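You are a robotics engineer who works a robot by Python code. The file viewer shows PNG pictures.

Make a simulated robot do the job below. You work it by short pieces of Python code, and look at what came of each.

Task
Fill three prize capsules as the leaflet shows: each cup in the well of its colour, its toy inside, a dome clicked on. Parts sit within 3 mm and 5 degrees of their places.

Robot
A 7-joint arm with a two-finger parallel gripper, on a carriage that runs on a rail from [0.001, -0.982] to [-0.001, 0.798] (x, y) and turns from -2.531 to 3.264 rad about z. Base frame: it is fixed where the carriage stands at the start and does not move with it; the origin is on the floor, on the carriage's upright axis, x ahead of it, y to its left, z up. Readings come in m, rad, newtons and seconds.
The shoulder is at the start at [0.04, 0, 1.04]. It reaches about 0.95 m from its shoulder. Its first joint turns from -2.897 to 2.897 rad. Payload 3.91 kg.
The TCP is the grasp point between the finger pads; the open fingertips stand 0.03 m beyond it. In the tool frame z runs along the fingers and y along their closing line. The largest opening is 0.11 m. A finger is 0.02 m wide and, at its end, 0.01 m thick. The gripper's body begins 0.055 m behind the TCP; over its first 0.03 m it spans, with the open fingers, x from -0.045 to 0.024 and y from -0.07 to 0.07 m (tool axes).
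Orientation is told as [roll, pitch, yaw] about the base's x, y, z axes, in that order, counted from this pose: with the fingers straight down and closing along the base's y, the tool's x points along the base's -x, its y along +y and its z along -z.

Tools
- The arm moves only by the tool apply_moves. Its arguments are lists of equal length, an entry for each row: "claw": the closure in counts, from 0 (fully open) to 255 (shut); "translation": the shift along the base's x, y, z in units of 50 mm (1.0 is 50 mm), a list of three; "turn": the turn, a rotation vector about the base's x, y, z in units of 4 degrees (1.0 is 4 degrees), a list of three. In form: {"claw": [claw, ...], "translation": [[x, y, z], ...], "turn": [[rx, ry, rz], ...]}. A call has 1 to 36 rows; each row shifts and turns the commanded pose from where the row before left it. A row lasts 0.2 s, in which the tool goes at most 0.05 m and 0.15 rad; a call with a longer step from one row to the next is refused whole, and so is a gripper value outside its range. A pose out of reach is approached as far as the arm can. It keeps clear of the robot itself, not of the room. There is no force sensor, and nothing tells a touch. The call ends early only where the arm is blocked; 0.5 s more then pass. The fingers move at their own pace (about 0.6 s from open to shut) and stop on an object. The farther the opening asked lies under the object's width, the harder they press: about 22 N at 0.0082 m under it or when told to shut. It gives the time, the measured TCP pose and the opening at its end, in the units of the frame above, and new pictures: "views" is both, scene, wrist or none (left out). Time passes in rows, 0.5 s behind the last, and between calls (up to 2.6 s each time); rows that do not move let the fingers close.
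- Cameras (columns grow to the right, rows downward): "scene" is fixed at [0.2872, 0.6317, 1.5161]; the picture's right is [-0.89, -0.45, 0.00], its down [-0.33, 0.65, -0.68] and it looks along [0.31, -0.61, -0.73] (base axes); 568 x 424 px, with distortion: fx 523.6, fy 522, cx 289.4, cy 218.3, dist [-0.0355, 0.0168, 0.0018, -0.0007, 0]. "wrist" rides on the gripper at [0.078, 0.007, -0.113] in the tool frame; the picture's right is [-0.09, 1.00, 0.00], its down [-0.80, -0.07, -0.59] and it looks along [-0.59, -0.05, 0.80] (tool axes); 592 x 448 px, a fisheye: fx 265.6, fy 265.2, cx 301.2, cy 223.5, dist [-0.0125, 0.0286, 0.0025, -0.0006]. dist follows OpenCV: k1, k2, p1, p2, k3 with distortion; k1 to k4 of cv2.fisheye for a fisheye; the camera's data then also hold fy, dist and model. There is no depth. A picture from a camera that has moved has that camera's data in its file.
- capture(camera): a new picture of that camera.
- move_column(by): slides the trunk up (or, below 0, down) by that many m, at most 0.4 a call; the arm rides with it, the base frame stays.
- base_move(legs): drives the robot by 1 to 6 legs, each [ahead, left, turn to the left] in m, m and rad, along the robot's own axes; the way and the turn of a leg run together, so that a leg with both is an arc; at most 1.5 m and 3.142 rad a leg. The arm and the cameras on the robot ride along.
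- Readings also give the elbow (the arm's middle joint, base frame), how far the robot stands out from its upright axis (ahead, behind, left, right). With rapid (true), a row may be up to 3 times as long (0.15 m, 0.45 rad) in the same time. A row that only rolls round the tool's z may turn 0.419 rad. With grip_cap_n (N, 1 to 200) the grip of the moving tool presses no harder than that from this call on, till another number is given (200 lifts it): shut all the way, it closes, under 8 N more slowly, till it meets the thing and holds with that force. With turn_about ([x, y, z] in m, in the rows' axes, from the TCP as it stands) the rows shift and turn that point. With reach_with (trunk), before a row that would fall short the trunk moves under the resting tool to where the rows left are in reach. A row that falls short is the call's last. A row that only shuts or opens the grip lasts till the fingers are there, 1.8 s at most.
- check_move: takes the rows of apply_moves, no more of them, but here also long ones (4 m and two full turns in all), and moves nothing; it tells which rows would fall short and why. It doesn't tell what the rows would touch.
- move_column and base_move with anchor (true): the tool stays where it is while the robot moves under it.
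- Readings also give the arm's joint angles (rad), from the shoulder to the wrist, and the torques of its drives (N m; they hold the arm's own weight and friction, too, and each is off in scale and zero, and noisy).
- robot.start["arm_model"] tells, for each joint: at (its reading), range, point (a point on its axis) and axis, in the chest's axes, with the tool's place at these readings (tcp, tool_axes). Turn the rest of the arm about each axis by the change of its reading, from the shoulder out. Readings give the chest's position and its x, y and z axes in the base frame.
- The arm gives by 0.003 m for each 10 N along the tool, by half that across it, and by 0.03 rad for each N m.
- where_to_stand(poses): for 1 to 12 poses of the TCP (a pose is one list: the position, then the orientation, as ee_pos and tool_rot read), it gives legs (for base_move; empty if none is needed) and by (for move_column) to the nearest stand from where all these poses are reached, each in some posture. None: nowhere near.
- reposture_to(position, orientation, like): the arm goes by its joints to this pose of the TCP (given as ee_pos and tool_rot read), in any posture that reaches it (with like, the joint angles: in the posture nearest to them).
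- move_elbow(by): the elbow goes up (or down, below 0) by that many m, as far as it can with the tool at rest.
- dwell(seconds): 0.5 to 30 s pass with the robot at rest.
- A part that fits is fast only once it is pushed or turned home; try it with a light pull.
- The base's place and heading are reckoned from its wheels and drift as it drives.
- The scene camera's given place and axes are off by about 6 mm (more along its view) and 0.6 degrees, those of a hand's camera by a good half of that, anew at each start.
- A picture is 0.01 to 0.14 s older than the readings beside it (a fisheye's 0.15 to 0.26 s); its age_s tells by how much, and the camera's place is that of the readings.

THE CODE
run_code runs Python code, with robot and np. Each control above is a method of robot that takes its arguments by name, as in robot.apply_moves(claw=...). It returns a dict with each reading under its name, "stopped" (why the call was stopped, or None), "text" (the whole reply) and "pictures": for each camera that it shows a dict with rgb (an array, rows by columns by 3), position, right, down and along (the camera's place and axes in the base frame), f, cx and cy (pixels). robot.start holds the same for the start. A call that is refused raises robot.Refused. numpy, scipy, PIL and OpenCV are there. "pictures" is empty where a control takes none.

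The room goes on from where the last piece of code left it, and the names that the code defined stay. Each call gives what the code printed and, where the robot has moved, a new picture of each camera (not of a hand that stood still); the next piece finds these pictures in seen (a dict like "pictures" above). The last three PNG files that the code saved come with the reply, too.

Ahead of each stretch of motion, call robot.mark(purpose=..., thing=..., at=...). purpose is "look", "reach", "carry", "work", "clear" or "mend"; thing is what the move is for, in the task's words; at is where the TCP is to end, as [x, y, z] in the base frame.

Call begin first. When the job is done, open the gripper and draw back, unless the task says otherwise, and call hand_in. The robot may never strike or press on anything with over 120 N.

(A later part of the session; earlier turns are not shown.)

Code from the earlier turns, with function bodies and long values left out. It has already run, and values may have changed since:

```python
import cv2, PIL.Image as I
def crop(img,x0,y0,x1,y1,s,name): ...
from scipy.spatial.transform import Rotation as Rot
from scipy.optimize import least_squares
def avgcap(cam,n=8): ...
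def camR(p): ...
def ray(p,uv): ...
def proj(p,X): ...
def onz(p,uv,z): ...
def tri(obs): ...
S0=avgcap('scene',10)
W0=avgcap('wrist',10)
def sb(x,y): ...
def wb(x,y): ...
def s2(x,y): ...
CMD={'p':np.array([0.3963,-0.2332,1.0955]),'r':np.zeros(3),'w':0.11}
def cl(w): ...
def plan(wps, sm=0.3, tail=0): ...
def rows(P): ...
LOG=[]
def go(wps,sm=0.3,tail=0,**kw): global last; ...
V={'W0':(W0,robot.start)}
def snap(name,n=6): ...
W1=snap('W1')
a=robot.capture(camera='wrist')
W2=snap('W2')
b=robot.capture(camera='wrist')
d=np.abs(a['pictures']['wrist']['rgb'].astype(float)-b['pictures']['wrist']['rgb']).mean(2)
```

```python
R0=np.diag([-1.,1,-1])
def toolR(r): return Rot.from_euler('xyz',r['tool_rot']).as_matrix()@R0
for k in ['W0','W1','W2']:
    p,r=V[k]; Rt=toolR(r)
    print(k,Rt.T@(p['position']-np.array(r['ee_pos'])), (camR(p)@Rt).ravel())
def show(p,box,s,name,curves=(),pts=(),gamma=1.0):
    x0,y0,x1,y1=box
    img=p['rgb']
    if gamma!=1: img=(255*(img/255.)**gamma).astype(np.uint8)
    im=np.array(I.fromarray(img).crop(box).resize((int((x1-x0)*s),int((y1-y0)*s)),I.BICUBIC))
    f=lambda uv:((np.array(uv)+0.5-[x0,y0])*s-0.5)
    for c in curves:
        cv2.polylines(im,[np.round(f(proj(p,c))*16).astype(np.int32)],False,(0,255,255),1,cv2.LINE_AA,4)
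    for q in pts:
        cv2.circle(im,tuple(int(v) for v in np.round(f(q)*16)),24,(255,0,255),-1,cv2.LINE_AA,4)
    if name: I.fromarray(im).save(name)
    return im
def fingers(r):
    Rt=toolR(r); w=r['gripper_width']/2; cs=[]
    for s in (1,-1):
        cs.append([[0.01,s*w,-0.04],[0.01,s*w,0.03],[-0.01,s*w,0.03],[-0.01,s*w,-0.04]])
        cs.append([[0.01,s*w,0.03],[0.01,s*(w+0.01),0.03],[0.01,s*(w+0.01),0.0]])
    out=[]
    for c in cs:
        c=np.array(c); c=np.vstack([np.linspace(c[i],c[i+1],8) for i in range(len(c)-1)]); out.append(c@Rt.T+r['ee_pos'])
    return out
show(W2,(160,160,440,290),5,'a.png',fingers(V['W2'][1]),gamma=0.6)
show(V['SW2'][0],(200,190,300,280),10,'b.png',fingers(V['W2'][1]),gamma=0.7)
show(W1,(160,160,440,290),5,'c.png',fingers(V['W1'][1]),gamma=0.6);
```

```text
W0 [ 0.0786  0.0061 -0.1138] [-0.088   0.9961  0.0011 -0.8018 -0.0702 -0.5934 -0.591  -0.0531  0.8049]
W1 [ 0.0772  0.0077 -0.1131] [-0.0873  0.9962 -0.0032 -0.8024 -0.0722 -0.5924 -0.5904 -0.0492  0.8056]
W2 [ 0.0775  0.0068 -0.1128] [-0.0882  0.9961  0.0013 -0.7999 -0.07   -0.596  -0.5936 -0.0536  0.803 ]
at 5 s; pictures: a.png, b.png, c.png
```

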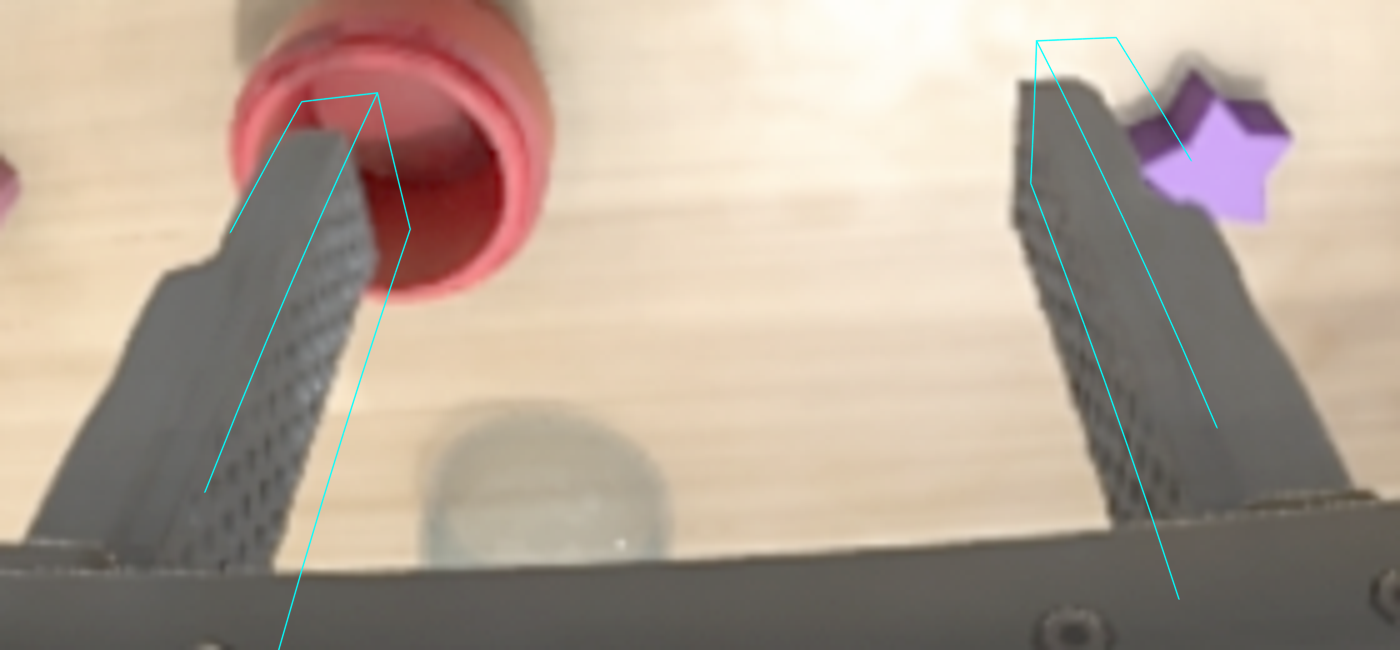

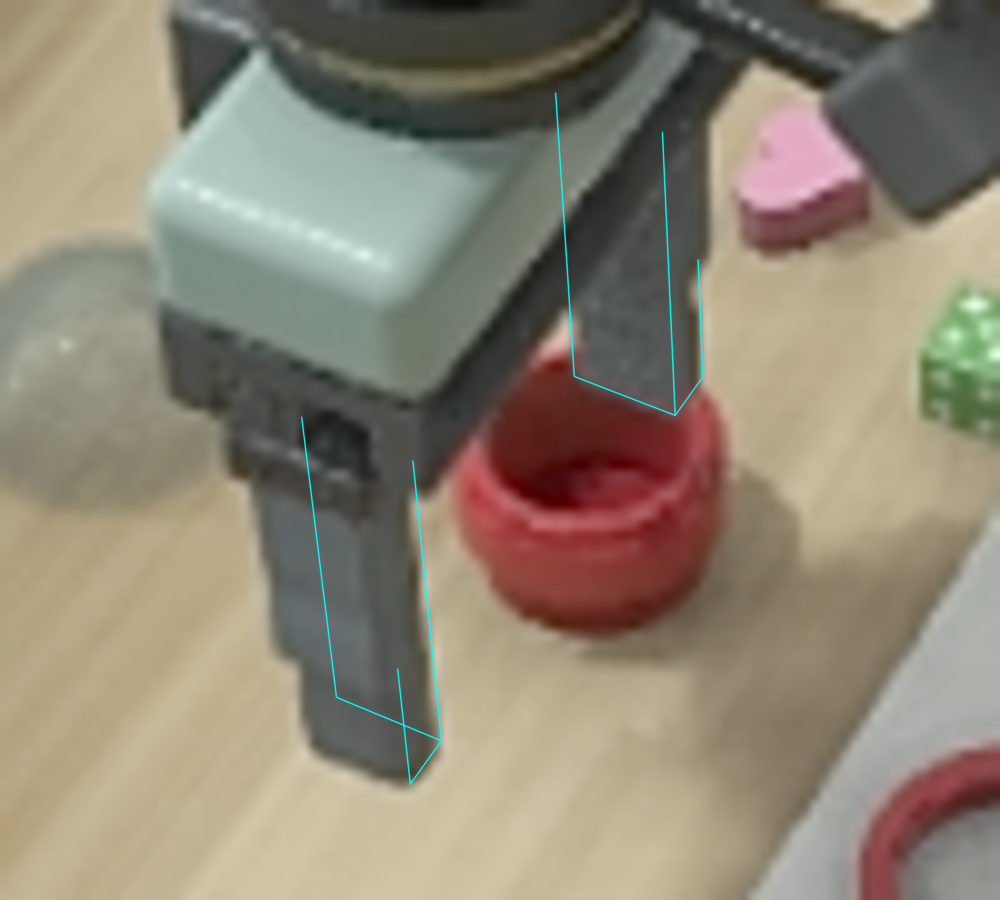

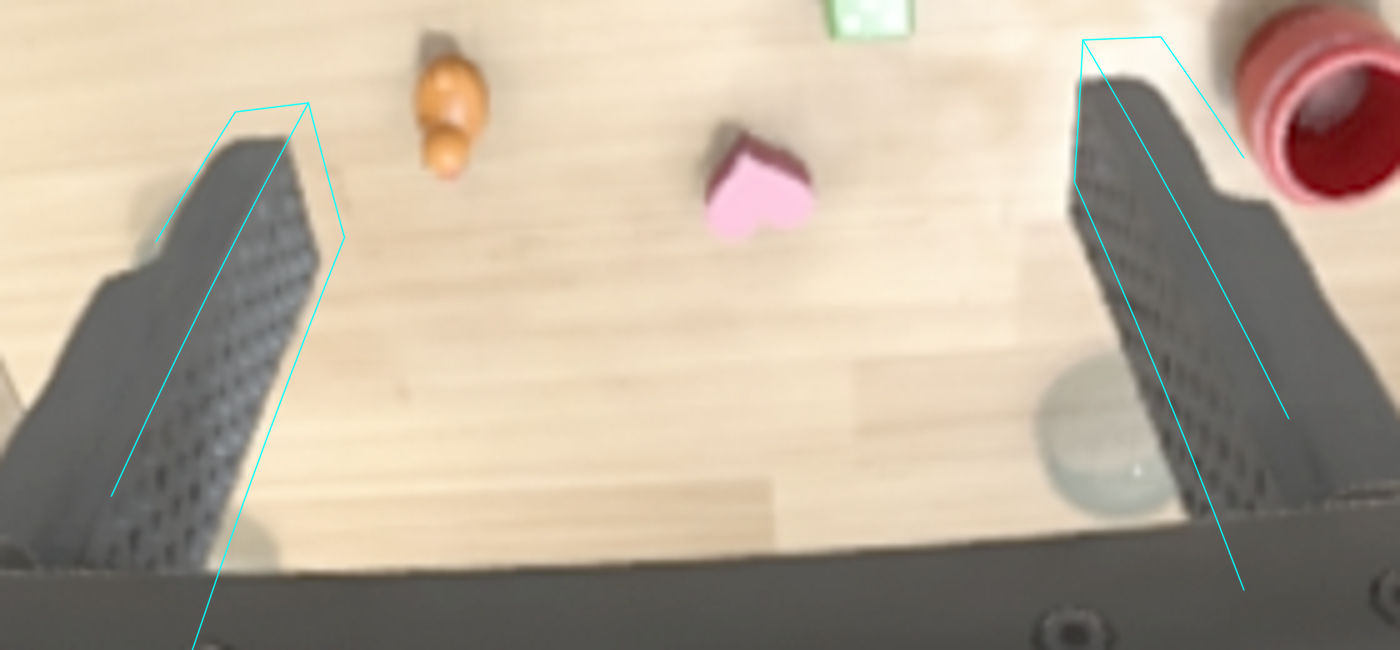

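```python
a=show(W2,(445,0,535,80),7,None); b=show(W2,(445,145,535,225),7,None); c=show(W2,(195,145,285,225),7,None,gamma=0.8); d=show(W2,(226,0,316,80),7,None)
I.fromarray(np.vstack([np.hstack([a,b]),np.hstack([c,d])])).save('a.png')
show(W1,(210,60,480,160),5,'b.png')
show(S0,(255,180,385,320),8,'c.png');
```

```text
at 5 s; pictures: a.png, b.png, c.png
```

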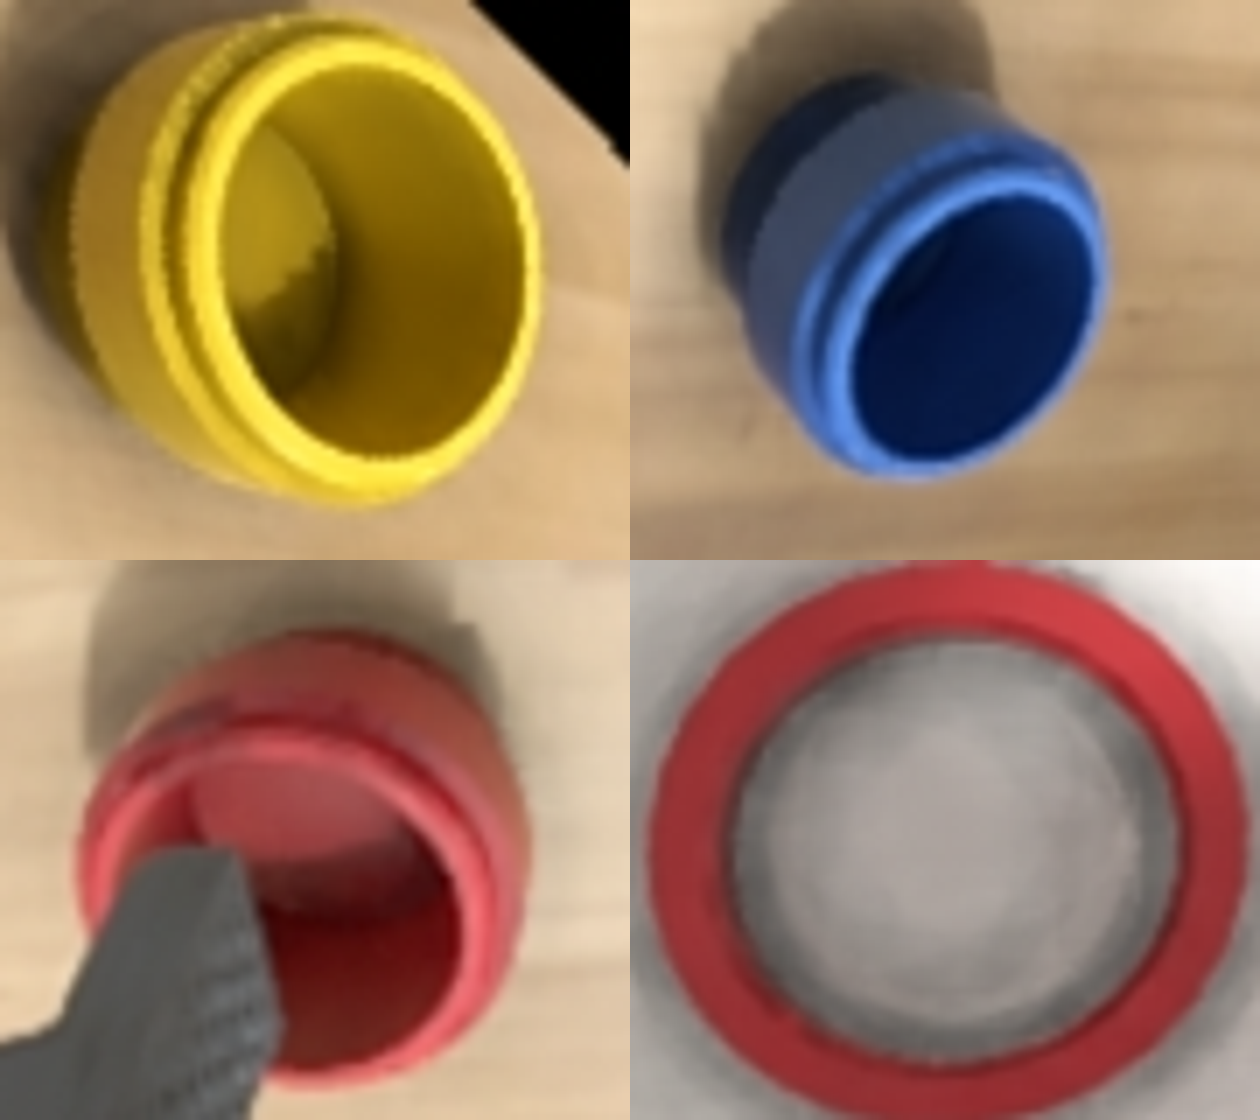

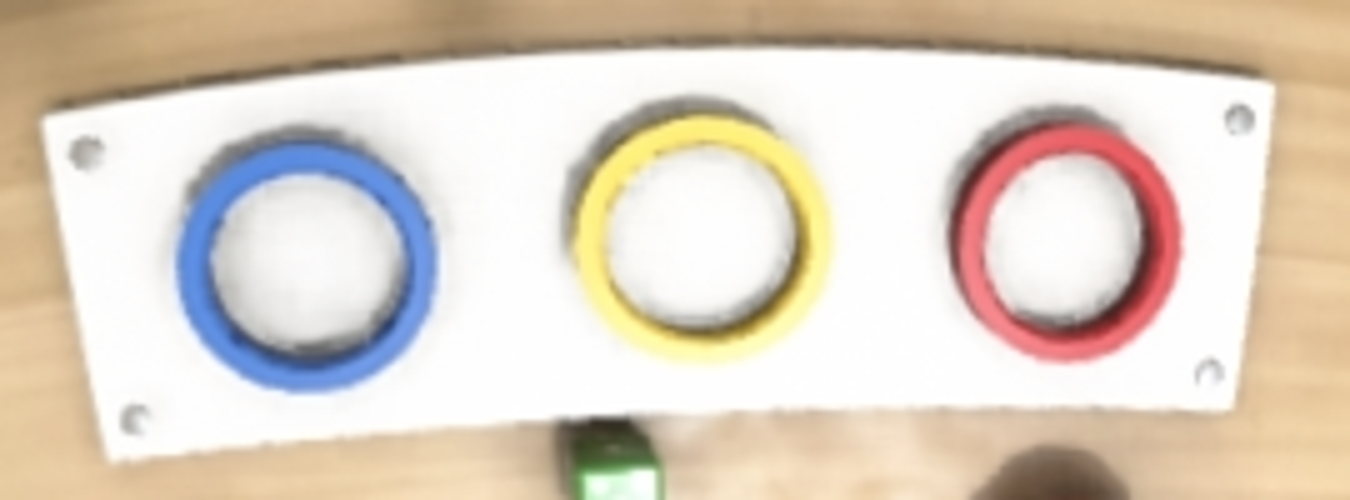

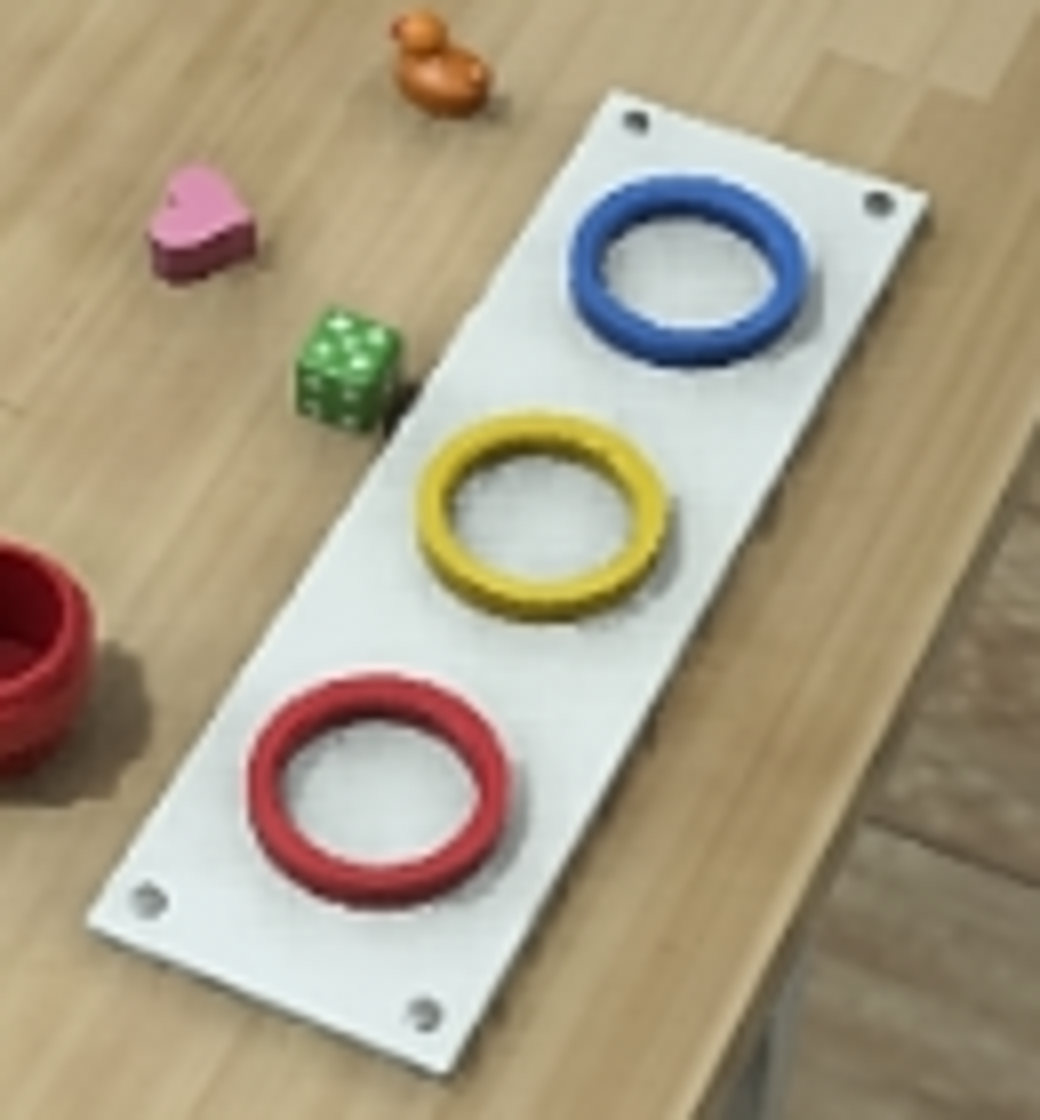

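```python
from scipy.ndimage import map_coordinates, gaussian_filter1d
V['S0']=(S0,robot.start)
PAR={}; PRI={}
def addp(n,v,s): PAR[n]=np.array(v,float).ravel(); PRI[n]=(PAR[n].copy(),np.ones(len(PAR[n]))*s)
addp('he',np.zeros(6),np.array([.004]*3+[.008]*3)); addp('sc',np.zeros(6),np.array([.006,.006,.01]+[.012]*3))
def cam(k,P=None):
    P=P or PAR; p=dict(V[k][0]); R=camR(p)
    c=P['sc'] if k[0]=='S' else P['he']
    pos=p['position']+R.T@c[:3]; R=Rot.from_rotvec(c[3:]).as_matrix()@R
    if 'd'+k in P:
        d=P['d'+k]; r=V[k][1]; Rd=Rot.from_rotvec(d[3:]).as_matrix(); pos=pos+d[:3]; R=R@Rd.T
    p['position']=pos; p['right'],p['down'],p['along']=R; return p
HE_P=np.array([0.0778,0.0069,-0.1132]); HE_R=camR(dict(right=[-0.0878,0.9961,-0.0003],down=[-0.8014,-0.0708,-0.5939],along=[-0.5917,-0.052,0.8045]))
def toolcam(P=None):
    P=P or PAR; p=dict(W0); c=P['he']; p['position']=HE_P+HE_R.T@c[:3]; p['right'],p['down'],p['along']=Rot.from_rotvec(c[3:]).as_matrix()@HE_R; return p
def addview(k): addp('d'+k,np.zeros(6),np.array([.0005]*3+[.002]*3))
for k in ['W0','W1','W2']: addview(k)
addp('ringB',[0.5116,-0.031],1);addp('ringY',[0.512,0.055],1);addp('ringR',[0.5125,0.1407],1)
addp('ring',[0.030,0.023,0.781,0.790],1)
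addp('cupR0',[0.604,0.1535],1);addp('cupR1',[0.606,0.113],1);addp('cupY',[0.505,0.294],1);addp('cupB',[0.6286,0.318],1)
addp('cup',[0.019,0.808],1)
addp('fing',[0.01,0.03,0.0],np.array([0.0007,0.0005,0.0005]))
def circ(c,r,z,a): return np.c_[c[0]+r*np.cos(a),c[1]+r*np.sin(a),np.ones(len(a))*z]
AA=np.linspace(0,2*np.pi,73)
def model(kind,obj,p,a,P):
    c=P[obj]
    if kind in('ro','ri'):
        ro,ri,z0,z1=P['ring']; r=ro if kind=='ro' else ri
        X=circ(c,r,z1,a); f=((p['position']-X)[:,:2]*np.c_[np.cos(a),np.sin(a)]).sum(1)
        low=(f>0) if kind=='ro' else (f<0)
        X[low,2]=z0; return X
    if kind=='ci': return circ(c,P['cup'][0],P['cup'][1],a)
def feat(img,kind):
    f=img.astype(float)
    if kind in('ro','ri'): return (f.max(2)-f.min(2))/(f.max(2)+30)*200*(1 if kind=='ri' else -1)
    return f.max(2)*0.5+f.mean(2)*0.5
def edges(k,kind,obj,rng=3,n=48,mask=None,thr=6):
    p=cam(k); a=np.linspace(0,2*np.pi,n,endpoint=False)
    X=model(kind,obj,p,a,PAR); uv=proj(p,X)
    t=proj(p,X+1e-4*np.c_[-np.sin(a),np.cos(a),0*a])-uv; nr=np.c_[t[:,1],-t[:,0]]; nr/=np.linalg.norm(nr,axis=1)[:,None]
    o=proj(p,X+1e-4*np.c_[np.cos(a),np.sin(a),0*a])-uv; nr*=np.sign((nr*o).sum(1))[:,None]
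    F=feat(p['rgb'],kind); s=np.arange(-rng-1,rng+1.01,0.1); out=[]
    H,W=F.shape
    for i in range(n):
        q=uv[i]+s[:,None]*nr[i]
        if q.min()<1 or q[:,0].max()>W-2 or q[:,1].max()>H-2: continue
        if mask is not None and not mask(uv[i]): continue
        g=gaussian_filter1d(map_coordinates(F,[q[:,1],q[:,0]],order=1),5,order=1,mode='nearest')*10
        j=10+np.argmax(g[10:-10])
        if g[j]<thr or j in(10,len(s)-11): continue
        out.append(np.r_[a[i],q[j],nr[i]])
    return np.array(out).reshape(-1,5)
EO=[];PO=[];FO=[];EDG={}
def resid(P):
    cs={};res=[]
    def C(k):
        if k not in cs: cs[k]=cam(k,P)
        return cs[k]
    for (k,kind,obj),E in EDG.items():
        if len(E): res.append(((proj(C(k),model(kind,obj,C(k),E[:,0],P))-E[:,1:3])*E[:,3:5]).sum(1)/0.9)
    for k,obj,uv,s in PO: res.append((proj(C(k),P[obj])[0]-uv)/s)
    tc=toolcam(P); hw,tz,dw=P['fing']
    for k,sx,sy,uv,s in FO:
        X=np.array([sx*hw,sy*(V[k][1]['gripper_width']/2+dw),tz])
        if k[0]=='S': res.append((proj(C(k),toolR(V[k][1])@X+V[k][1]['ee_pos'])[0]-uv)/s)
        else: res.append((proj(tc,X)[0]-uv)/s)
    return np.concatenate(res)
def solve(names=None):
    names=names or list(PAR); idx=np.cumsum([0]+[len(PAR[n]) for n in names])
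    def un(x):
        P=dict(PAR); P.update({n:x[idx[i]:idx[i+1]] for i,n in enumerate(names)}); return P
    def f(x):
        P=un(x); r=resid(P); r=np.sign(r)*np.sqrt(2*(np.sqrt(1+r*r)-1))
        return np.r_[r,np.concatenate([(P[n]-PRI[n][0])/PRI[n][1] for n in names])]
    o=least_squares(f,np.concatenate([PAR[n] for n in names]),x_scale=1e-3,method='lm')
    PAR.update(un(o.x)); sd=np.sqrt(np.diag(np.linalg.pinv(o.jac.T@o.jac)))
    global SD; SD={n:sd[idx[i]:idx[i+1]] for i,n in enumerate(names)}
    return np.sqrt(np.mean(resid(PAR)**2))
def px(box,s,x,y): return np.array([box[0]+(x+.5)/s-.5,box[1]+(y+.5)/s-.5])
for k,l in [('W2',[(1,-1,343,131),(-1,-1,376,268),(1,1,1020,81),(-1,1,1012,218)]),('W1',[(1,-1,286,137),(-1,-1,320,264),(1,1,1079,79),(-1,1,1069,208)])]:
    for sx,sy,x,y in l: FO.append((k,sx,sy,px((160,160),5,x,y),0.7))
FO+=[('SW2',1,-1,px((200,190),10,675,412),0.7),('SW2',-1,-1,px((200,190),10,582,374),0.7),('SW2',1,1,px((200,190),10,440,742),1)]
for n,s,w1,w2 in [('s1',(878,203),(86,153),(40.3,76.5)),('s2',(636,121),(135,419),(61.8,138.7)),('s3',(424,1014),(1240,119),None),('s4',(149,900),(1210,373),(341.3,80.8))]:
    ob=[('S0',px((255,180),8,*s)),('W1',px((210,60),5,*w1))]+([('W2',np.array(w2))] if w2 else [])
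    addp(n,tri([(cam(k),u) for k,u in ob])[0],1)
    for k,u in ob: PO.append((k,n,u,0.6))
for n,s,w1,w2 in [('k1',(930,194),(41,118),None),('k2',(614,88),(108,463),(62,148.5)),('k3',(447,1073),(1276,83),None),('k4',(87,919),(1233,409),(354.5,93.7))]:
    ob=[('S0',px((255,180),8,*s)),('W1',px((210,60),5,*w1))]+([('W2',np.array(w2))] if w2 else [])
    addp(n,tri([(cam(k),u) for k,u in ob])[0],1)
    for k,u in ob: PO.append((k,n,u,0.8))
for n,a,b in [('k1',364,171),('k3',853,188),('k4',817,333),('s3',839,207),('s4',809,317)]: PO.append(('W0',n,wb(a,b),0.8))
print(solve(['he','sc','dW0','dW1','dW2','fing','s1','s2','s3','s4','k1','k2','k3','k4']))
for n in SD: print(n,PAR[n],SD[n])
print(resid(PAR).round(1))
```

```text
0.390581811797606
he [ 0.0021 -0.0041  0.0028 -0.0017 -0.0058  0.0036] [0.0006 0.0009 0.0015 0.005  0.0034 0.0029]
sc [-0.0002 -0.0003  0.0053  0.001   0.0008 -0.0092] [0.0047 0.0049 0.0064 0.0053 0.0051 0.0056]
dW0 [ 0.0001  0.0001  0.0001  0.0011 -0.001  -0.0003] [0.0005 0.0005 0.0005 0.0018 0.0018 0.0018]
dW1 [-0.0002 -0.0002 -0.0002 -0.0012  0.0013 -0.0005] [0.0004 0.0005 0.0005 0.0017 0.0017 0.0017]
dW2 [-0.      0.0001  0.      0.0001 -0.      0.0009] [0.0004 0.0005 0.0005 0.0018 0.0019 0.0018]
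fing [0.0095 0.0299 0.0004] [0.0002 0.0005 0.0004]
s1 [ 0.478  -0.072   0.7826] [0.0013 0.0013 0.0021]
s2 [ 0.5422 -0.0721  0.7826] [0.0013 0.0014 0.0021]
s3 [0.4786 0.1893 0.7838] [0.0011 0.0011 0.002 ]
s4 [0.5427 0.1889 0.7839] [0.001  0.0008 0.0021]
k1 [ 0.4685 -0.0819  0.7797] [0.0014 0.0012 0.0025]
k2 [ 0.5525 -0.0815  0.7802] [0.0014 0.0017 0.0025]
k3 [0.4689 0.1992 0.782 ] [0.0013 0.0014 0.0023]
k4 [0.5525 0.1982 0.7832] [0.0011 0.0009 0.0023]
[ 0.2 -0.3  0.1 -0.3  0.1  0.3  0.  -0.2  0.   0.1  0.1 -0.2 -0.   0.  -0.1 -0.  -0.3 -0.2 -0.3  0.   0.1 -0.2 -0.2  0.3 -0.3 -0.2 -0.2  0.5 -0.
 -0.6 -0.2  0.5 -0.1  0.1 -0.5 -0.2 -0.2 -0.3 -0.   0.2  0.2 -0.2  0.1  0.4  0.8  0.5 -0.4 -0.2  0.3  0.1  0.1  0.1  0.   0.2  0.  -1.8 -0.5 -0.2
  0.  -0.4  0.   0.3  0.5  0.6  0.  -0.4  0.1  1.5  0.5 -0.1 -0.   0.1  0.4  0.2]
at 5 s; pictures: none, as the robot has not moved
```

```python
for n in ['ringB','ringY','ringR','cupR0','cupR1','cupY','cupB']: PAR[n]+=np.array([-0.001,0.003])
def dark_free(k):
    img=V[k][0]['rgb'].astype(float); m=((img.max(2)-img.min(2))<14)&(img.max(2)<100)
    m=cv2.morphologyEx(m.astype(np.uint8),cv2.MORPH_OPEN,np.ones((4,4)));m=cv2.dilate(m,np.ones((7,7)))
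    return lambda uv: not m[int(round(uv[1])),int(round(uv[0]))]
OBS=[(k,kind,o) for k in ['S0','W0','W1','W2'] for kind in('ro','ri') for o in('ringB','ringY','ringR')]
OBS+=[(k,'ci',o) for k in ['S0','W0','W1','W2'] for o in('cupY','cupB')]+[(k,'ci','cupR0') for k in ['S0','W0','W1']]+[('W2','ci','cupR1'),('SW2','ci','cupR1')]
def refit(obs,rngs=(4,2.5,1.5),names=None):
    for rng in rngs:
        for k,kind,o in obs: EDG[(k,kind,o)]=edges(k,kind,o,rng,n=32,mask=dark_free(k))
        print(solve(names))
refit(OBS)
for n in SD: print(n,PAR[n],SD[n])
def overlay(k,box,s,name):
    p=cam(k); cs=[model(kind,o,p,AA,PAR) for (kk,kind,o) in EDG if kk==k]; pts=[e[1:3] for (kk,kind,o),E in EDG.items() if kk==k for e in E]
    return show(p,box,s,name,cs,pts)
overlay('W2',(40,0,540,230),3,'a.png');overlay('S0',(160,180,385,380),5.5,'b.png');overlay('W1',(230,60,560,220),4.5,'c.png');
```

```text
0.4992653951788769
0.34630901642149636
0.31388931371798623
he [ 0.0024 -0.0048  0.0029  0.0022 -0.0045  0.0066] [0.0004 0.0006 0.0014 0.0029 0.0019 0.0022]
sc [-0.0015 -0.0012  0.0057  0.0014 -0.0002 -0.0041] [0.0032 0.0035 0.003  0.0036 0.0035 0.0035]
dW0 [ 0.      0.0001  0.0002  0.0016 -0.0005  0.0004] [0.0005 0.0005 0.0005 0.0015 0.0016 0.0014]
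dW1 [-0.0003 -0.0002 -0.0004 -0.0012  0.0013 -0.0002] [0.0004 0.0004 0.0004 0.0014 0.0015 0.0013]
dW2 [ 0.      0.0001  0.0001 -0.0008 -0.0004  0.0006] [0.0004 0.0004 0.0004 0.0014 0.0017 0.0013]
ringB [ 0.5108 -0.0273] [0.0008 0.0005]
ringY [0.5108 0.058 ] [0.0008 0.0005]
ringR [0.5108 0.1432] [0.0008 0.0005]
ring [0.028  0.0216 0.7838 0.7906] [0.0001 0.0001 0.0013 0.0013]
cupR0 [0.6014 0.1548] [0.0008 0.0006]
cupR1 [0.6025 0.1145] [0.0008 0.0006]
cupY [0.5024 0.2948] [0.0009 0.0008]
cupB [0.625  0.3197] [0.001  0.0008]
cup [0.0191 0.8097] [0.0001 0.0013]
fing [0.0095 0.0299 0.0003] [0.0002 0.0005 0.0004]
s1 [ 0.4788 -0.0723  0.7831] [0.001  0.001  0.0017]
s2 [ 0.5428 -0.0724  0.7833] [0.001  0.0011 0.0018]
s3 [0.4786 0.1881 0.7835] [0.001  0.0009 0.0017]
s4 [0.5429 0.1884 0.7835] [0.0009 0.0007 0.0017]
k1 [ 0.4691 -0.0823  0.7801] [0.0012 0.001  0.0024]
k2 [ 0.5531 -0.0817  0.781 ] [0.0012 0.0015 0.0021]
k3 [0.4689 0.198  0.7817] [0.0011 0.0012 0.0019]
k4 [0.5527 0.1977 0.7827] [0.001  0.0008 0.0019]
at 5 s; pictures: a.png, b.png, c.png
```

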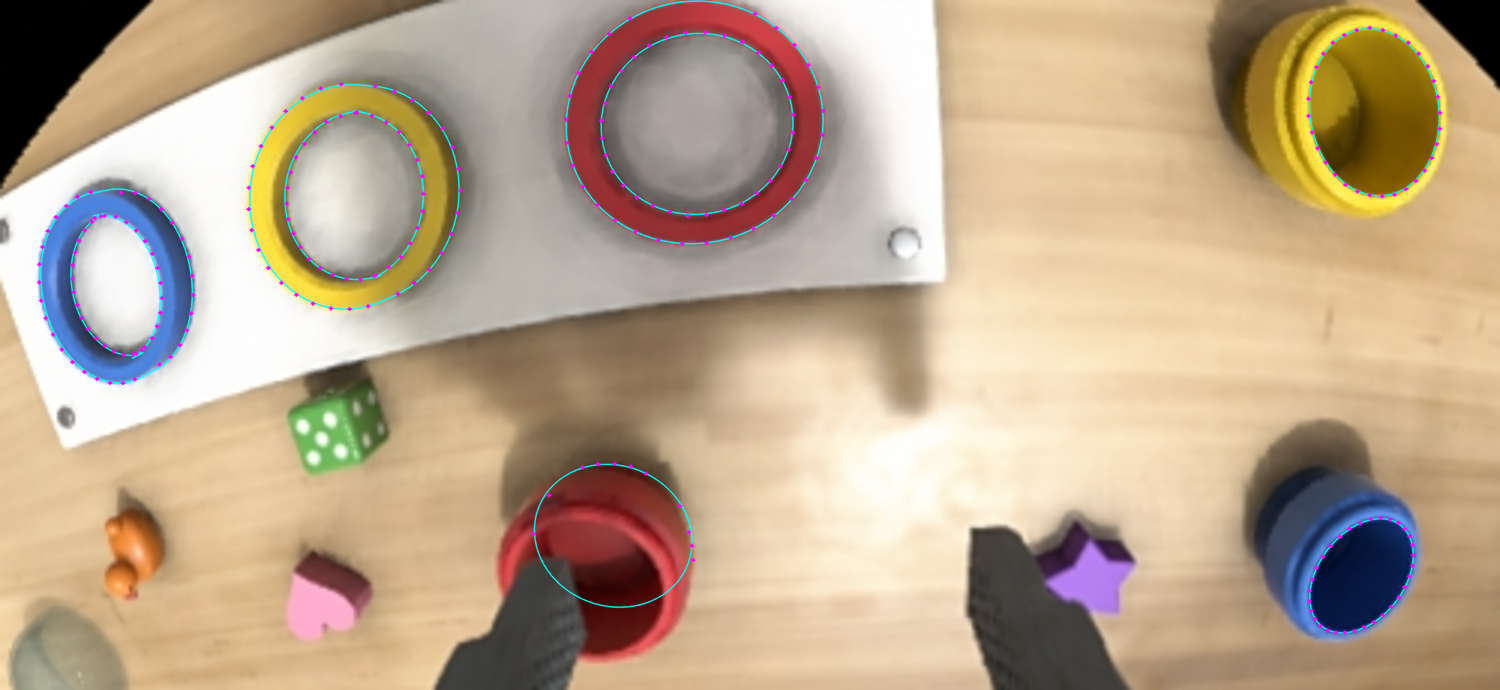

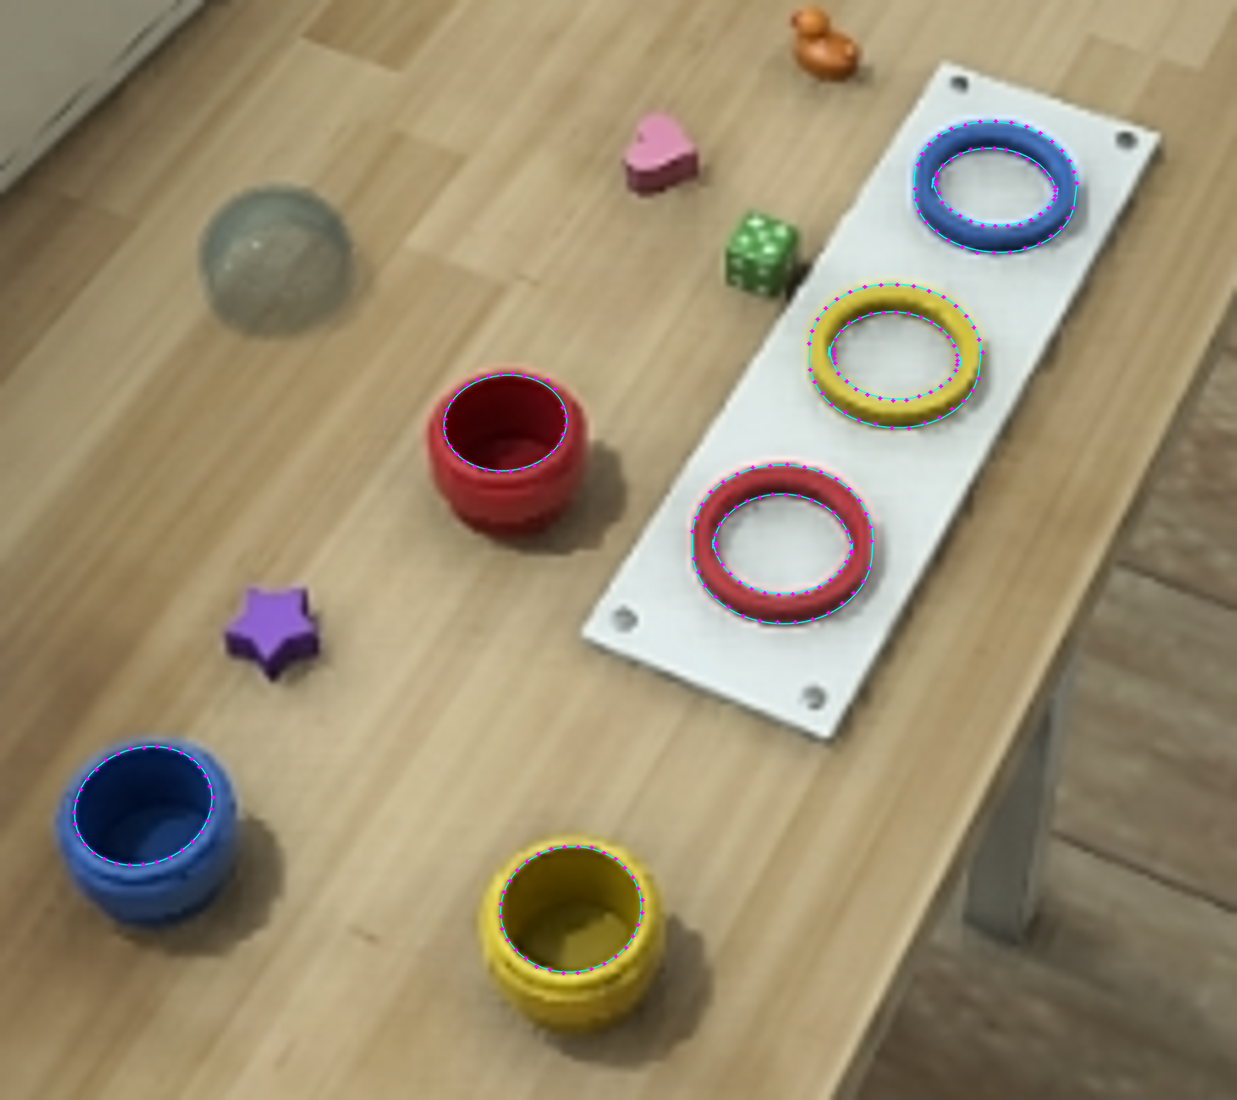

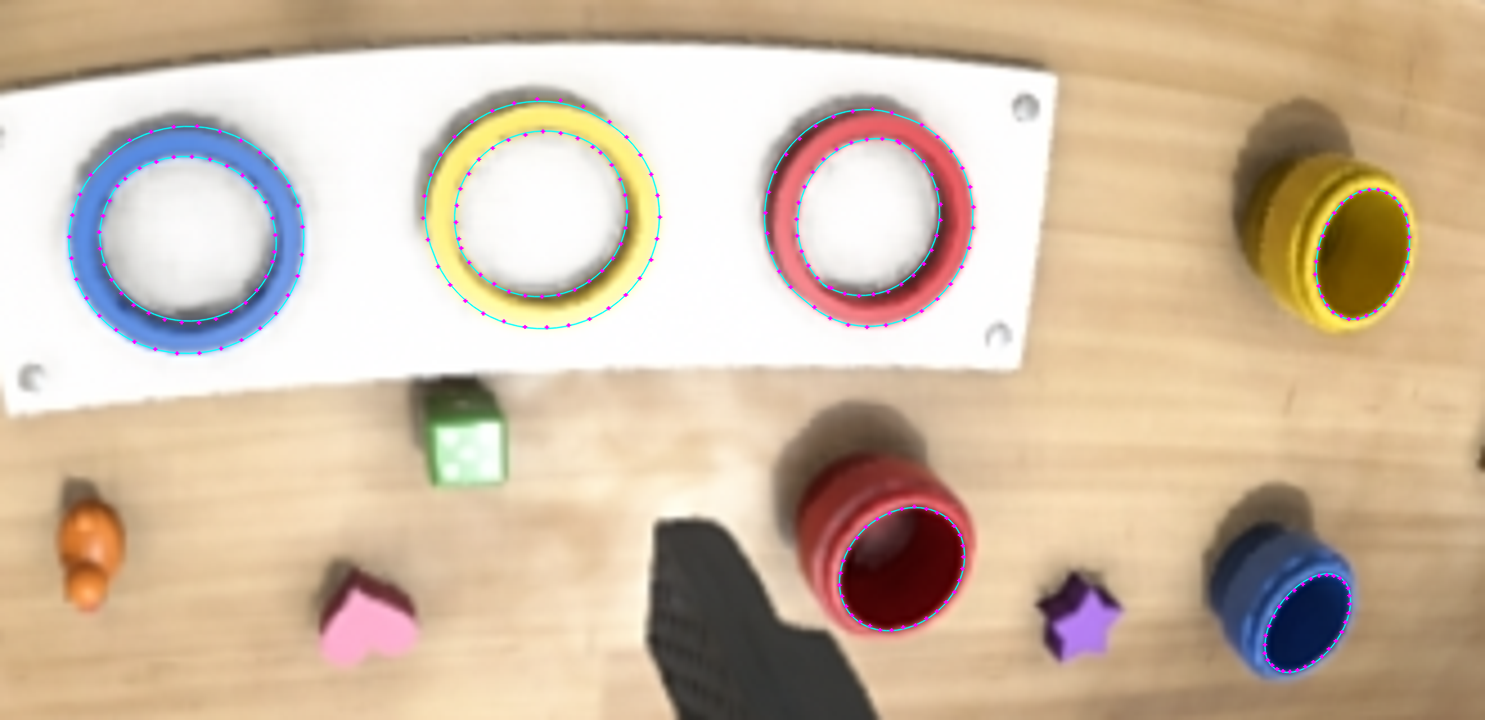

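```python
print(onz(cam('W2'),px((40,0),3,592,588),0.8097))
PAR['cupR1']=onz(cam('W2'),px((40,0),3,592,588),0.8097)[0,:2]
refit([('W2','ci','cupR1'),('SW2','ci','cupR1')],rngs=(3,2,1.5))
for n in ['cupR1','cup','ring','ringR','he']: print(n,PAR[n],SD[n])
# profile: points in the vertical plane through camera and cup axis
def prof(k,obj,box,s,name):
    p=cam(k); c=PAR[obj]; u=p['position'][:2]-c; u/=np.linalg.norm(u)
    rr=np.arange(-0.035,0.035,0.0001); zz=np.arange(0.83,0.765,-0.0001)
    return u
def cupc(c,dz=0,pr=None):
    return [circ(c,r,z+dz,AA) for r,z in (pr or PROF)]
PROF=[(0.0191,0.8097),(0.0222,0.8097),(0.0255,0.805),(0.0255,0.789),(0.021,0.777)]
a=show(cam('W2'),(445,0,535,80),7,None,cupc(PAR['cupY'])); b=show(cam('W2'),(445,145,535,225),7,None,cupc(PAR['cupB']),gamma=0.6); c=show(cam('W2'),(195,145,285,225),7,None,cupc(PAR['cupR1']),gamma=0.8); d=show(cam('S0'),(242,330,287,370),14,None,cupc(PAR['cupY']))
I.fromarray(np.vstack([np.hstack([a,b]),np.hstack([c,d])])).save('a.png')
# table height by photo-consistency of wood grain between W1 and W2
def ortho(k,z,xr,yr,res=0.0005):
    xs=np.arange(*xr,res); ys=np.arange(*yr,res); X,Y=np.meshgrid(xs,ys,indexing='ij')
    uv=proj(cam(k),np.c_[X.ravel(),Y.ravel(),np.full(X.size,z)]).reshape(*X.shape,2).astype(np.float32)
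    return cv2.remap(V[k][0]['rgb'],uv[...,0],uv[...,1],cv2.INTER_CUBIC)
for k1,k2,xr,yr in [('W1','W2',(0.5,0.58),(0.215,0.26)),('W1','W2',(0.68,0.76),(-0.08,0.03)),('S0','W1',(0.66,0.76),(-0.1,0.06)),('S0','W2',(0.54,0.59),(0.21,0.34))]:
    sc=[]
    zs=np.arange(0.768,0.788,0.001)
    for z in zs:
        A,B=[ortho(k,z,xr,yr).mean(2) for k in(k1,k2)]; A,B=[cv2.GaussianBlur(x,(0,0),2)-cv2.GaussianBlur(x,(0,0),8) for x in(A,B)]
        sc.append((A*B).sum()/np.sqrt((A*A).sum()*(B*B).sum()))
    print(k1,k2,zs[np.argmax(sc)],np.round(sc,2))
```

```text
[[0.6155 0.1069 0.8097]]
0.31859137487719236
0.31562199069354346
0.31531563242940025
cupR1 [0.616  0.1053] [0.0008 0.0005]
cup [0.0191 0.81  ] [0.0001 0.0013]
ring [0.028  0.0216 0.784  0.7908] [0.0001 0.0001 0.0013 0.0013]
ringR [0.5107 0.1432] [0.0008 0.0005]
he [ 0.0023 -0.0049  0.0027  0.0029 -0.0049  0.0068] [0.0004 0.0006 0.0014 0.0028 0.0019 0.0022]
W1 W2 0.777 [0.49 0.57 0.65 0.73 0.8  0.86 0.91 0.94 0.95 0.95 0.94 0.91 0.88 0.82 0.76 0.69 0.62 0.55 0.47 0.4  0.33]
W1 W2 0.781 [-0.    0.01  0.01  0.02  0.03  0.04  0.05  0.06  0.06  0.07  0.07  0.08  0.09  0.09  0.08  0.07  0.06  0.06  0.07  0.07  0.07]
S0 W1 0.777 [0.11 0.19 0.3  0.42 0.56 0.69 0.8  0.88 0.92 0.93 0.89 0.84 0.76 0.62 0.42 0.26 0.17 0.13 0.09 0.07 0.03]
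S0 W2 0.777 [0.64 0.68 0.72 0.75 0.76 0.77 0.78 0.81 0.84 0.84 0.81 0.77 0.73 0.7  0.68 0.65 0.62 0.58 0.55 0.51 0.47]
at 5 s; pictures: a.png
```

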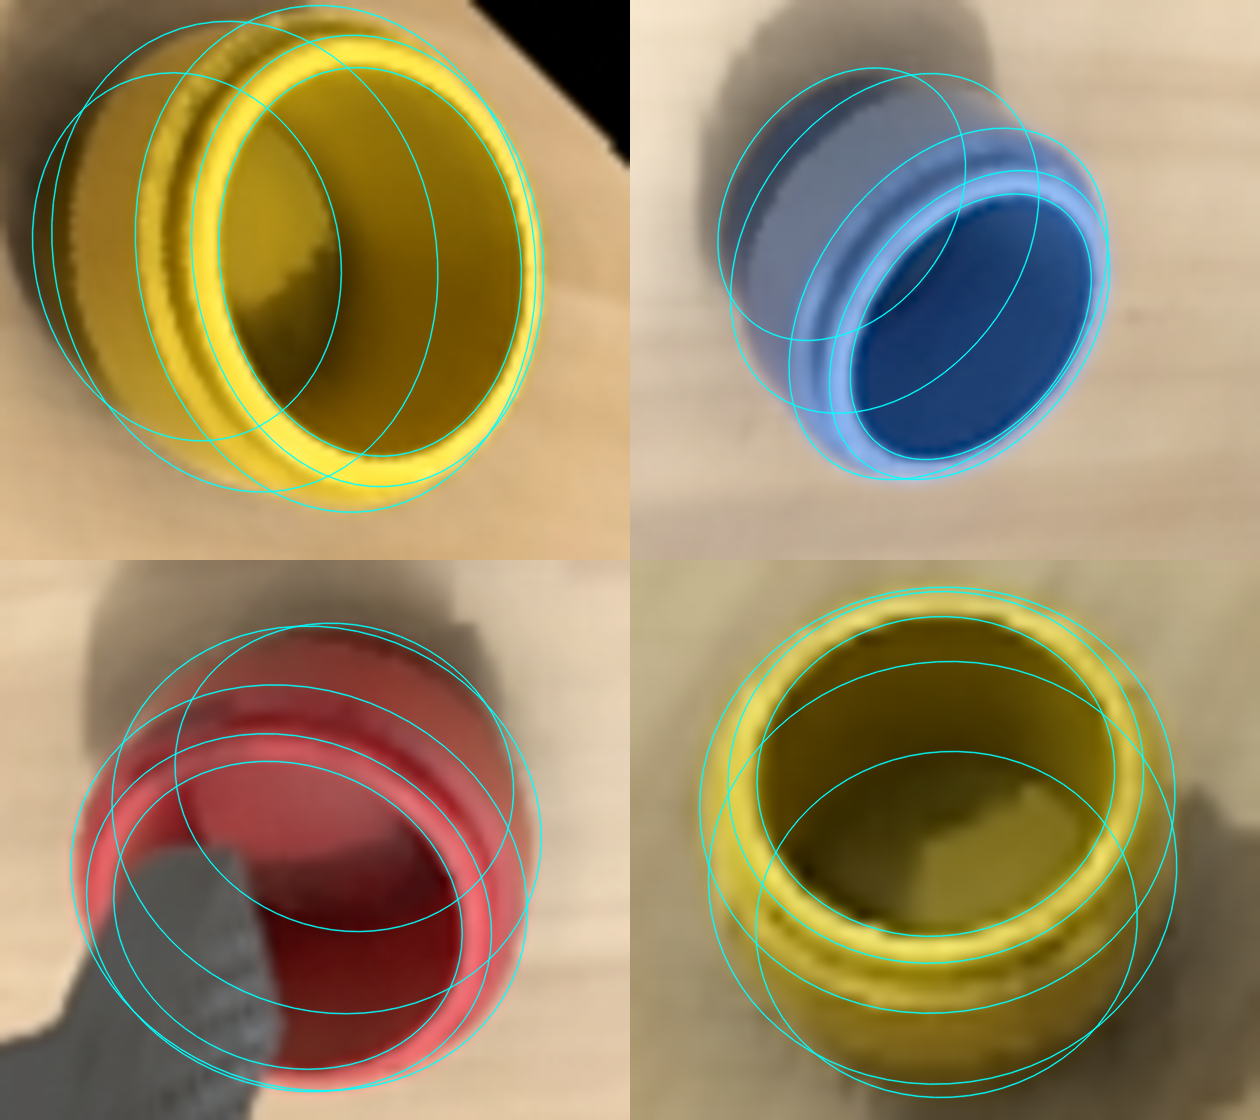

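```python
ZT=0.777
robot.mark(purpose='reach',thing='red cup',at=[0.616,0.1053,0.819])
go([dict(p=[0.6163,0.1053,0.853],v=0.13),dict(p=[0.6163,0.1053,0.819],v=0.08,w=0.072)])
W3=snap('W3'); addview('W3')
show(cam('W3'),(180,80,420,280),5,'a.png',cupc(PAR['cupR1']));
```

```text
n 6 stopped None cmd [0.6163 0.1053 0.819 ] [0. 0. 0.] ee [0.6175, 0.1062, 0.8191] err mm [1.2 0.9 0.1] rot [-0.001, -0.002, 0.002] w 0.0722 tq [0.18, -23.31, -0.77, -5.14, 0.07, 0.02, -0.05]
at 6 s; pictures: scene, wrist, a.png
```

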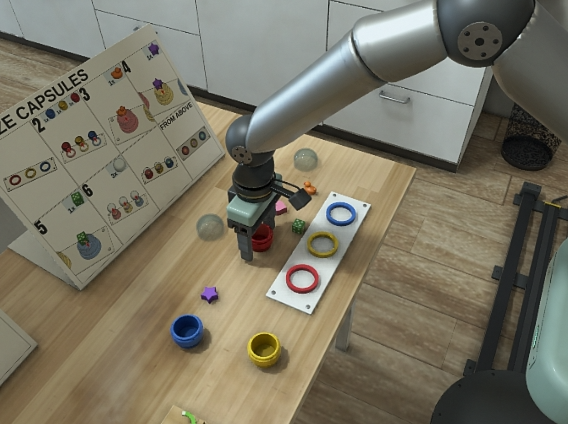

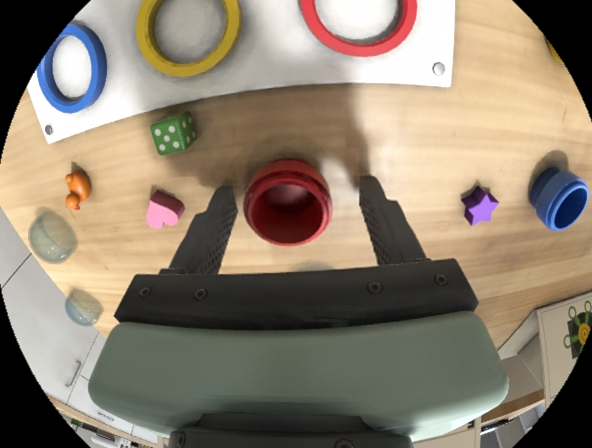

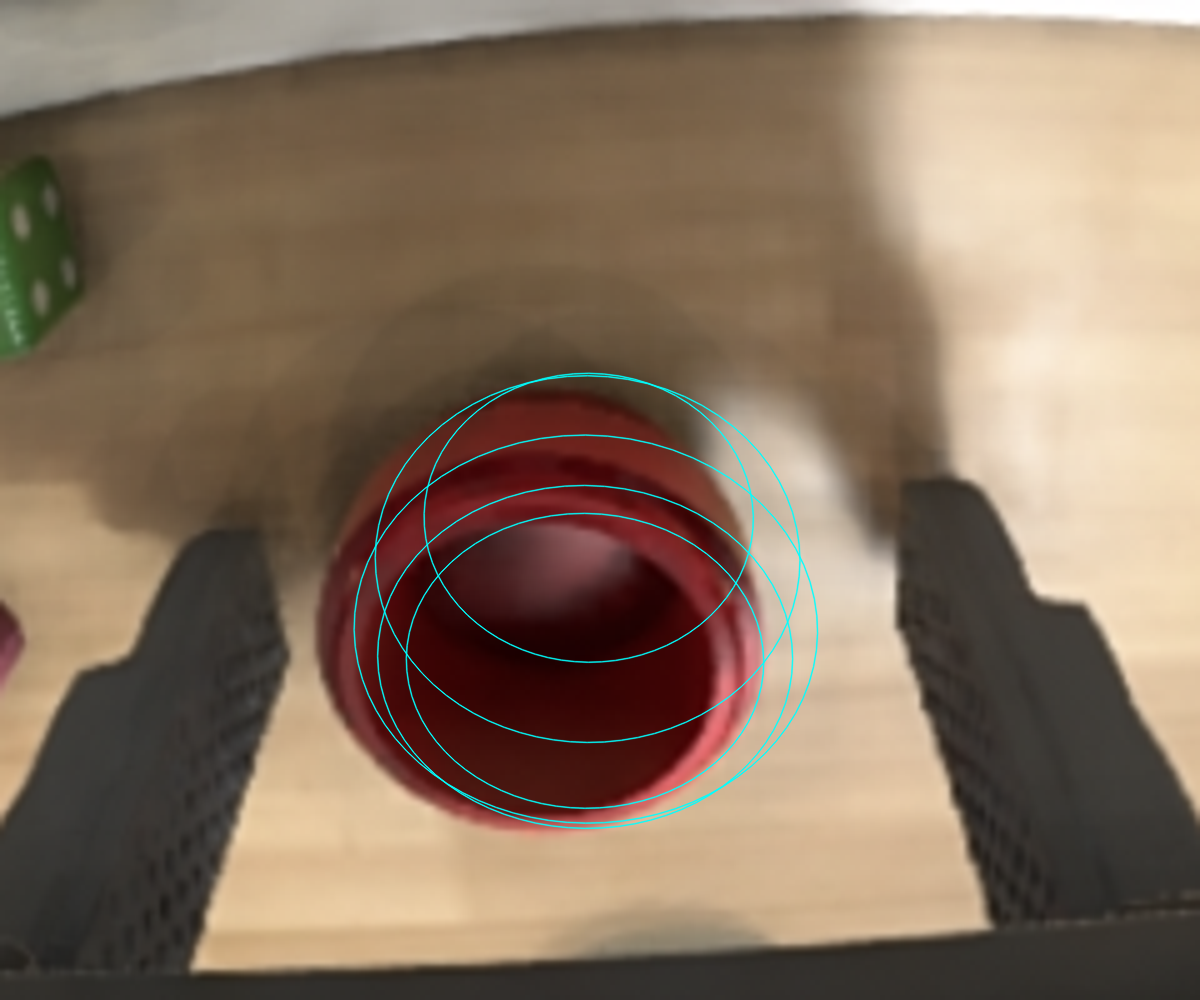

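```python
W3=snap('W3')
addp('cupR2',onz(cam('W3'),px((180,80),5,540,668),0.81)[0,:2],1)
o=[('W3',kind,o) for kind in('ro','ri') for o in('ringB','ringY','ringR')]+[('W3','ci','cupB'),('W3','ci','cupR2')]
p=cam('W3'); show(p,(30,0,592,260),2.6,'b.png',[model(kind,ob,p,AA,PAR) for _,kind,ob in o])
for sx,sy,x,y in [(1,-1,259,528),(-1,-1,290,660),(1,1,903,481),(-1,1,895,620)]: FO.append(('W3',sx,sy,px((180,80),5,x,y),0.7))
refit(o,rngs=(3,1.5))
for n in ['cupR1','cupR2','cup','ring','ringR','ringY','ringB','he','dW3','dW2','fing']: print(n,PAR[n],SD[n])
overlay('W3',(30,0,592,260),2.6,'a.png');
```

```text
0.48152085324627875
0.4035178512225682
cupR1 [0.6156 0.1055] [0.0008 0.0005]
cupR2 [0.6171 0.0997] [0.0008 0.0004]
cup [0.0192 0.8101] [0.0001 0.0012]
ring [0.028  0.0216 0.7837 0.7911] [0.0001 0.0001 0.0012 0.0012]
ringR [0.5103 0.1436] [0.0007 0.0004]
ringY [0.5102 0.0582] [0.0007 0.0004]
ringB [ 0.5103 -0.027 ] [0.0008 0.0004]
he [ 0.0022 -0.0045  0.0022  0.0005 -0.0053  0.006 ] [0.0003 0.0005 0.0014 0.0024 0.0017 0.0019]
dW3 [ 0.0001 -0.0002  0.0005 -0.0005  0.0003  0.0005] [0.0004 0.0003 0.0003 0.0013 0.0017 0.0012]
dW2 [-0.      0.0003 -0.0001 -0.0002 -0.0006  0.0002] [0.0004 0.0004 0.0003 0.0013 0.0016 0.0012]
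fing [0.0096 0.0299 0.0007] [0.0002 0.0005 0.0004]
at 6 s; pictures: b.png, a.png
```

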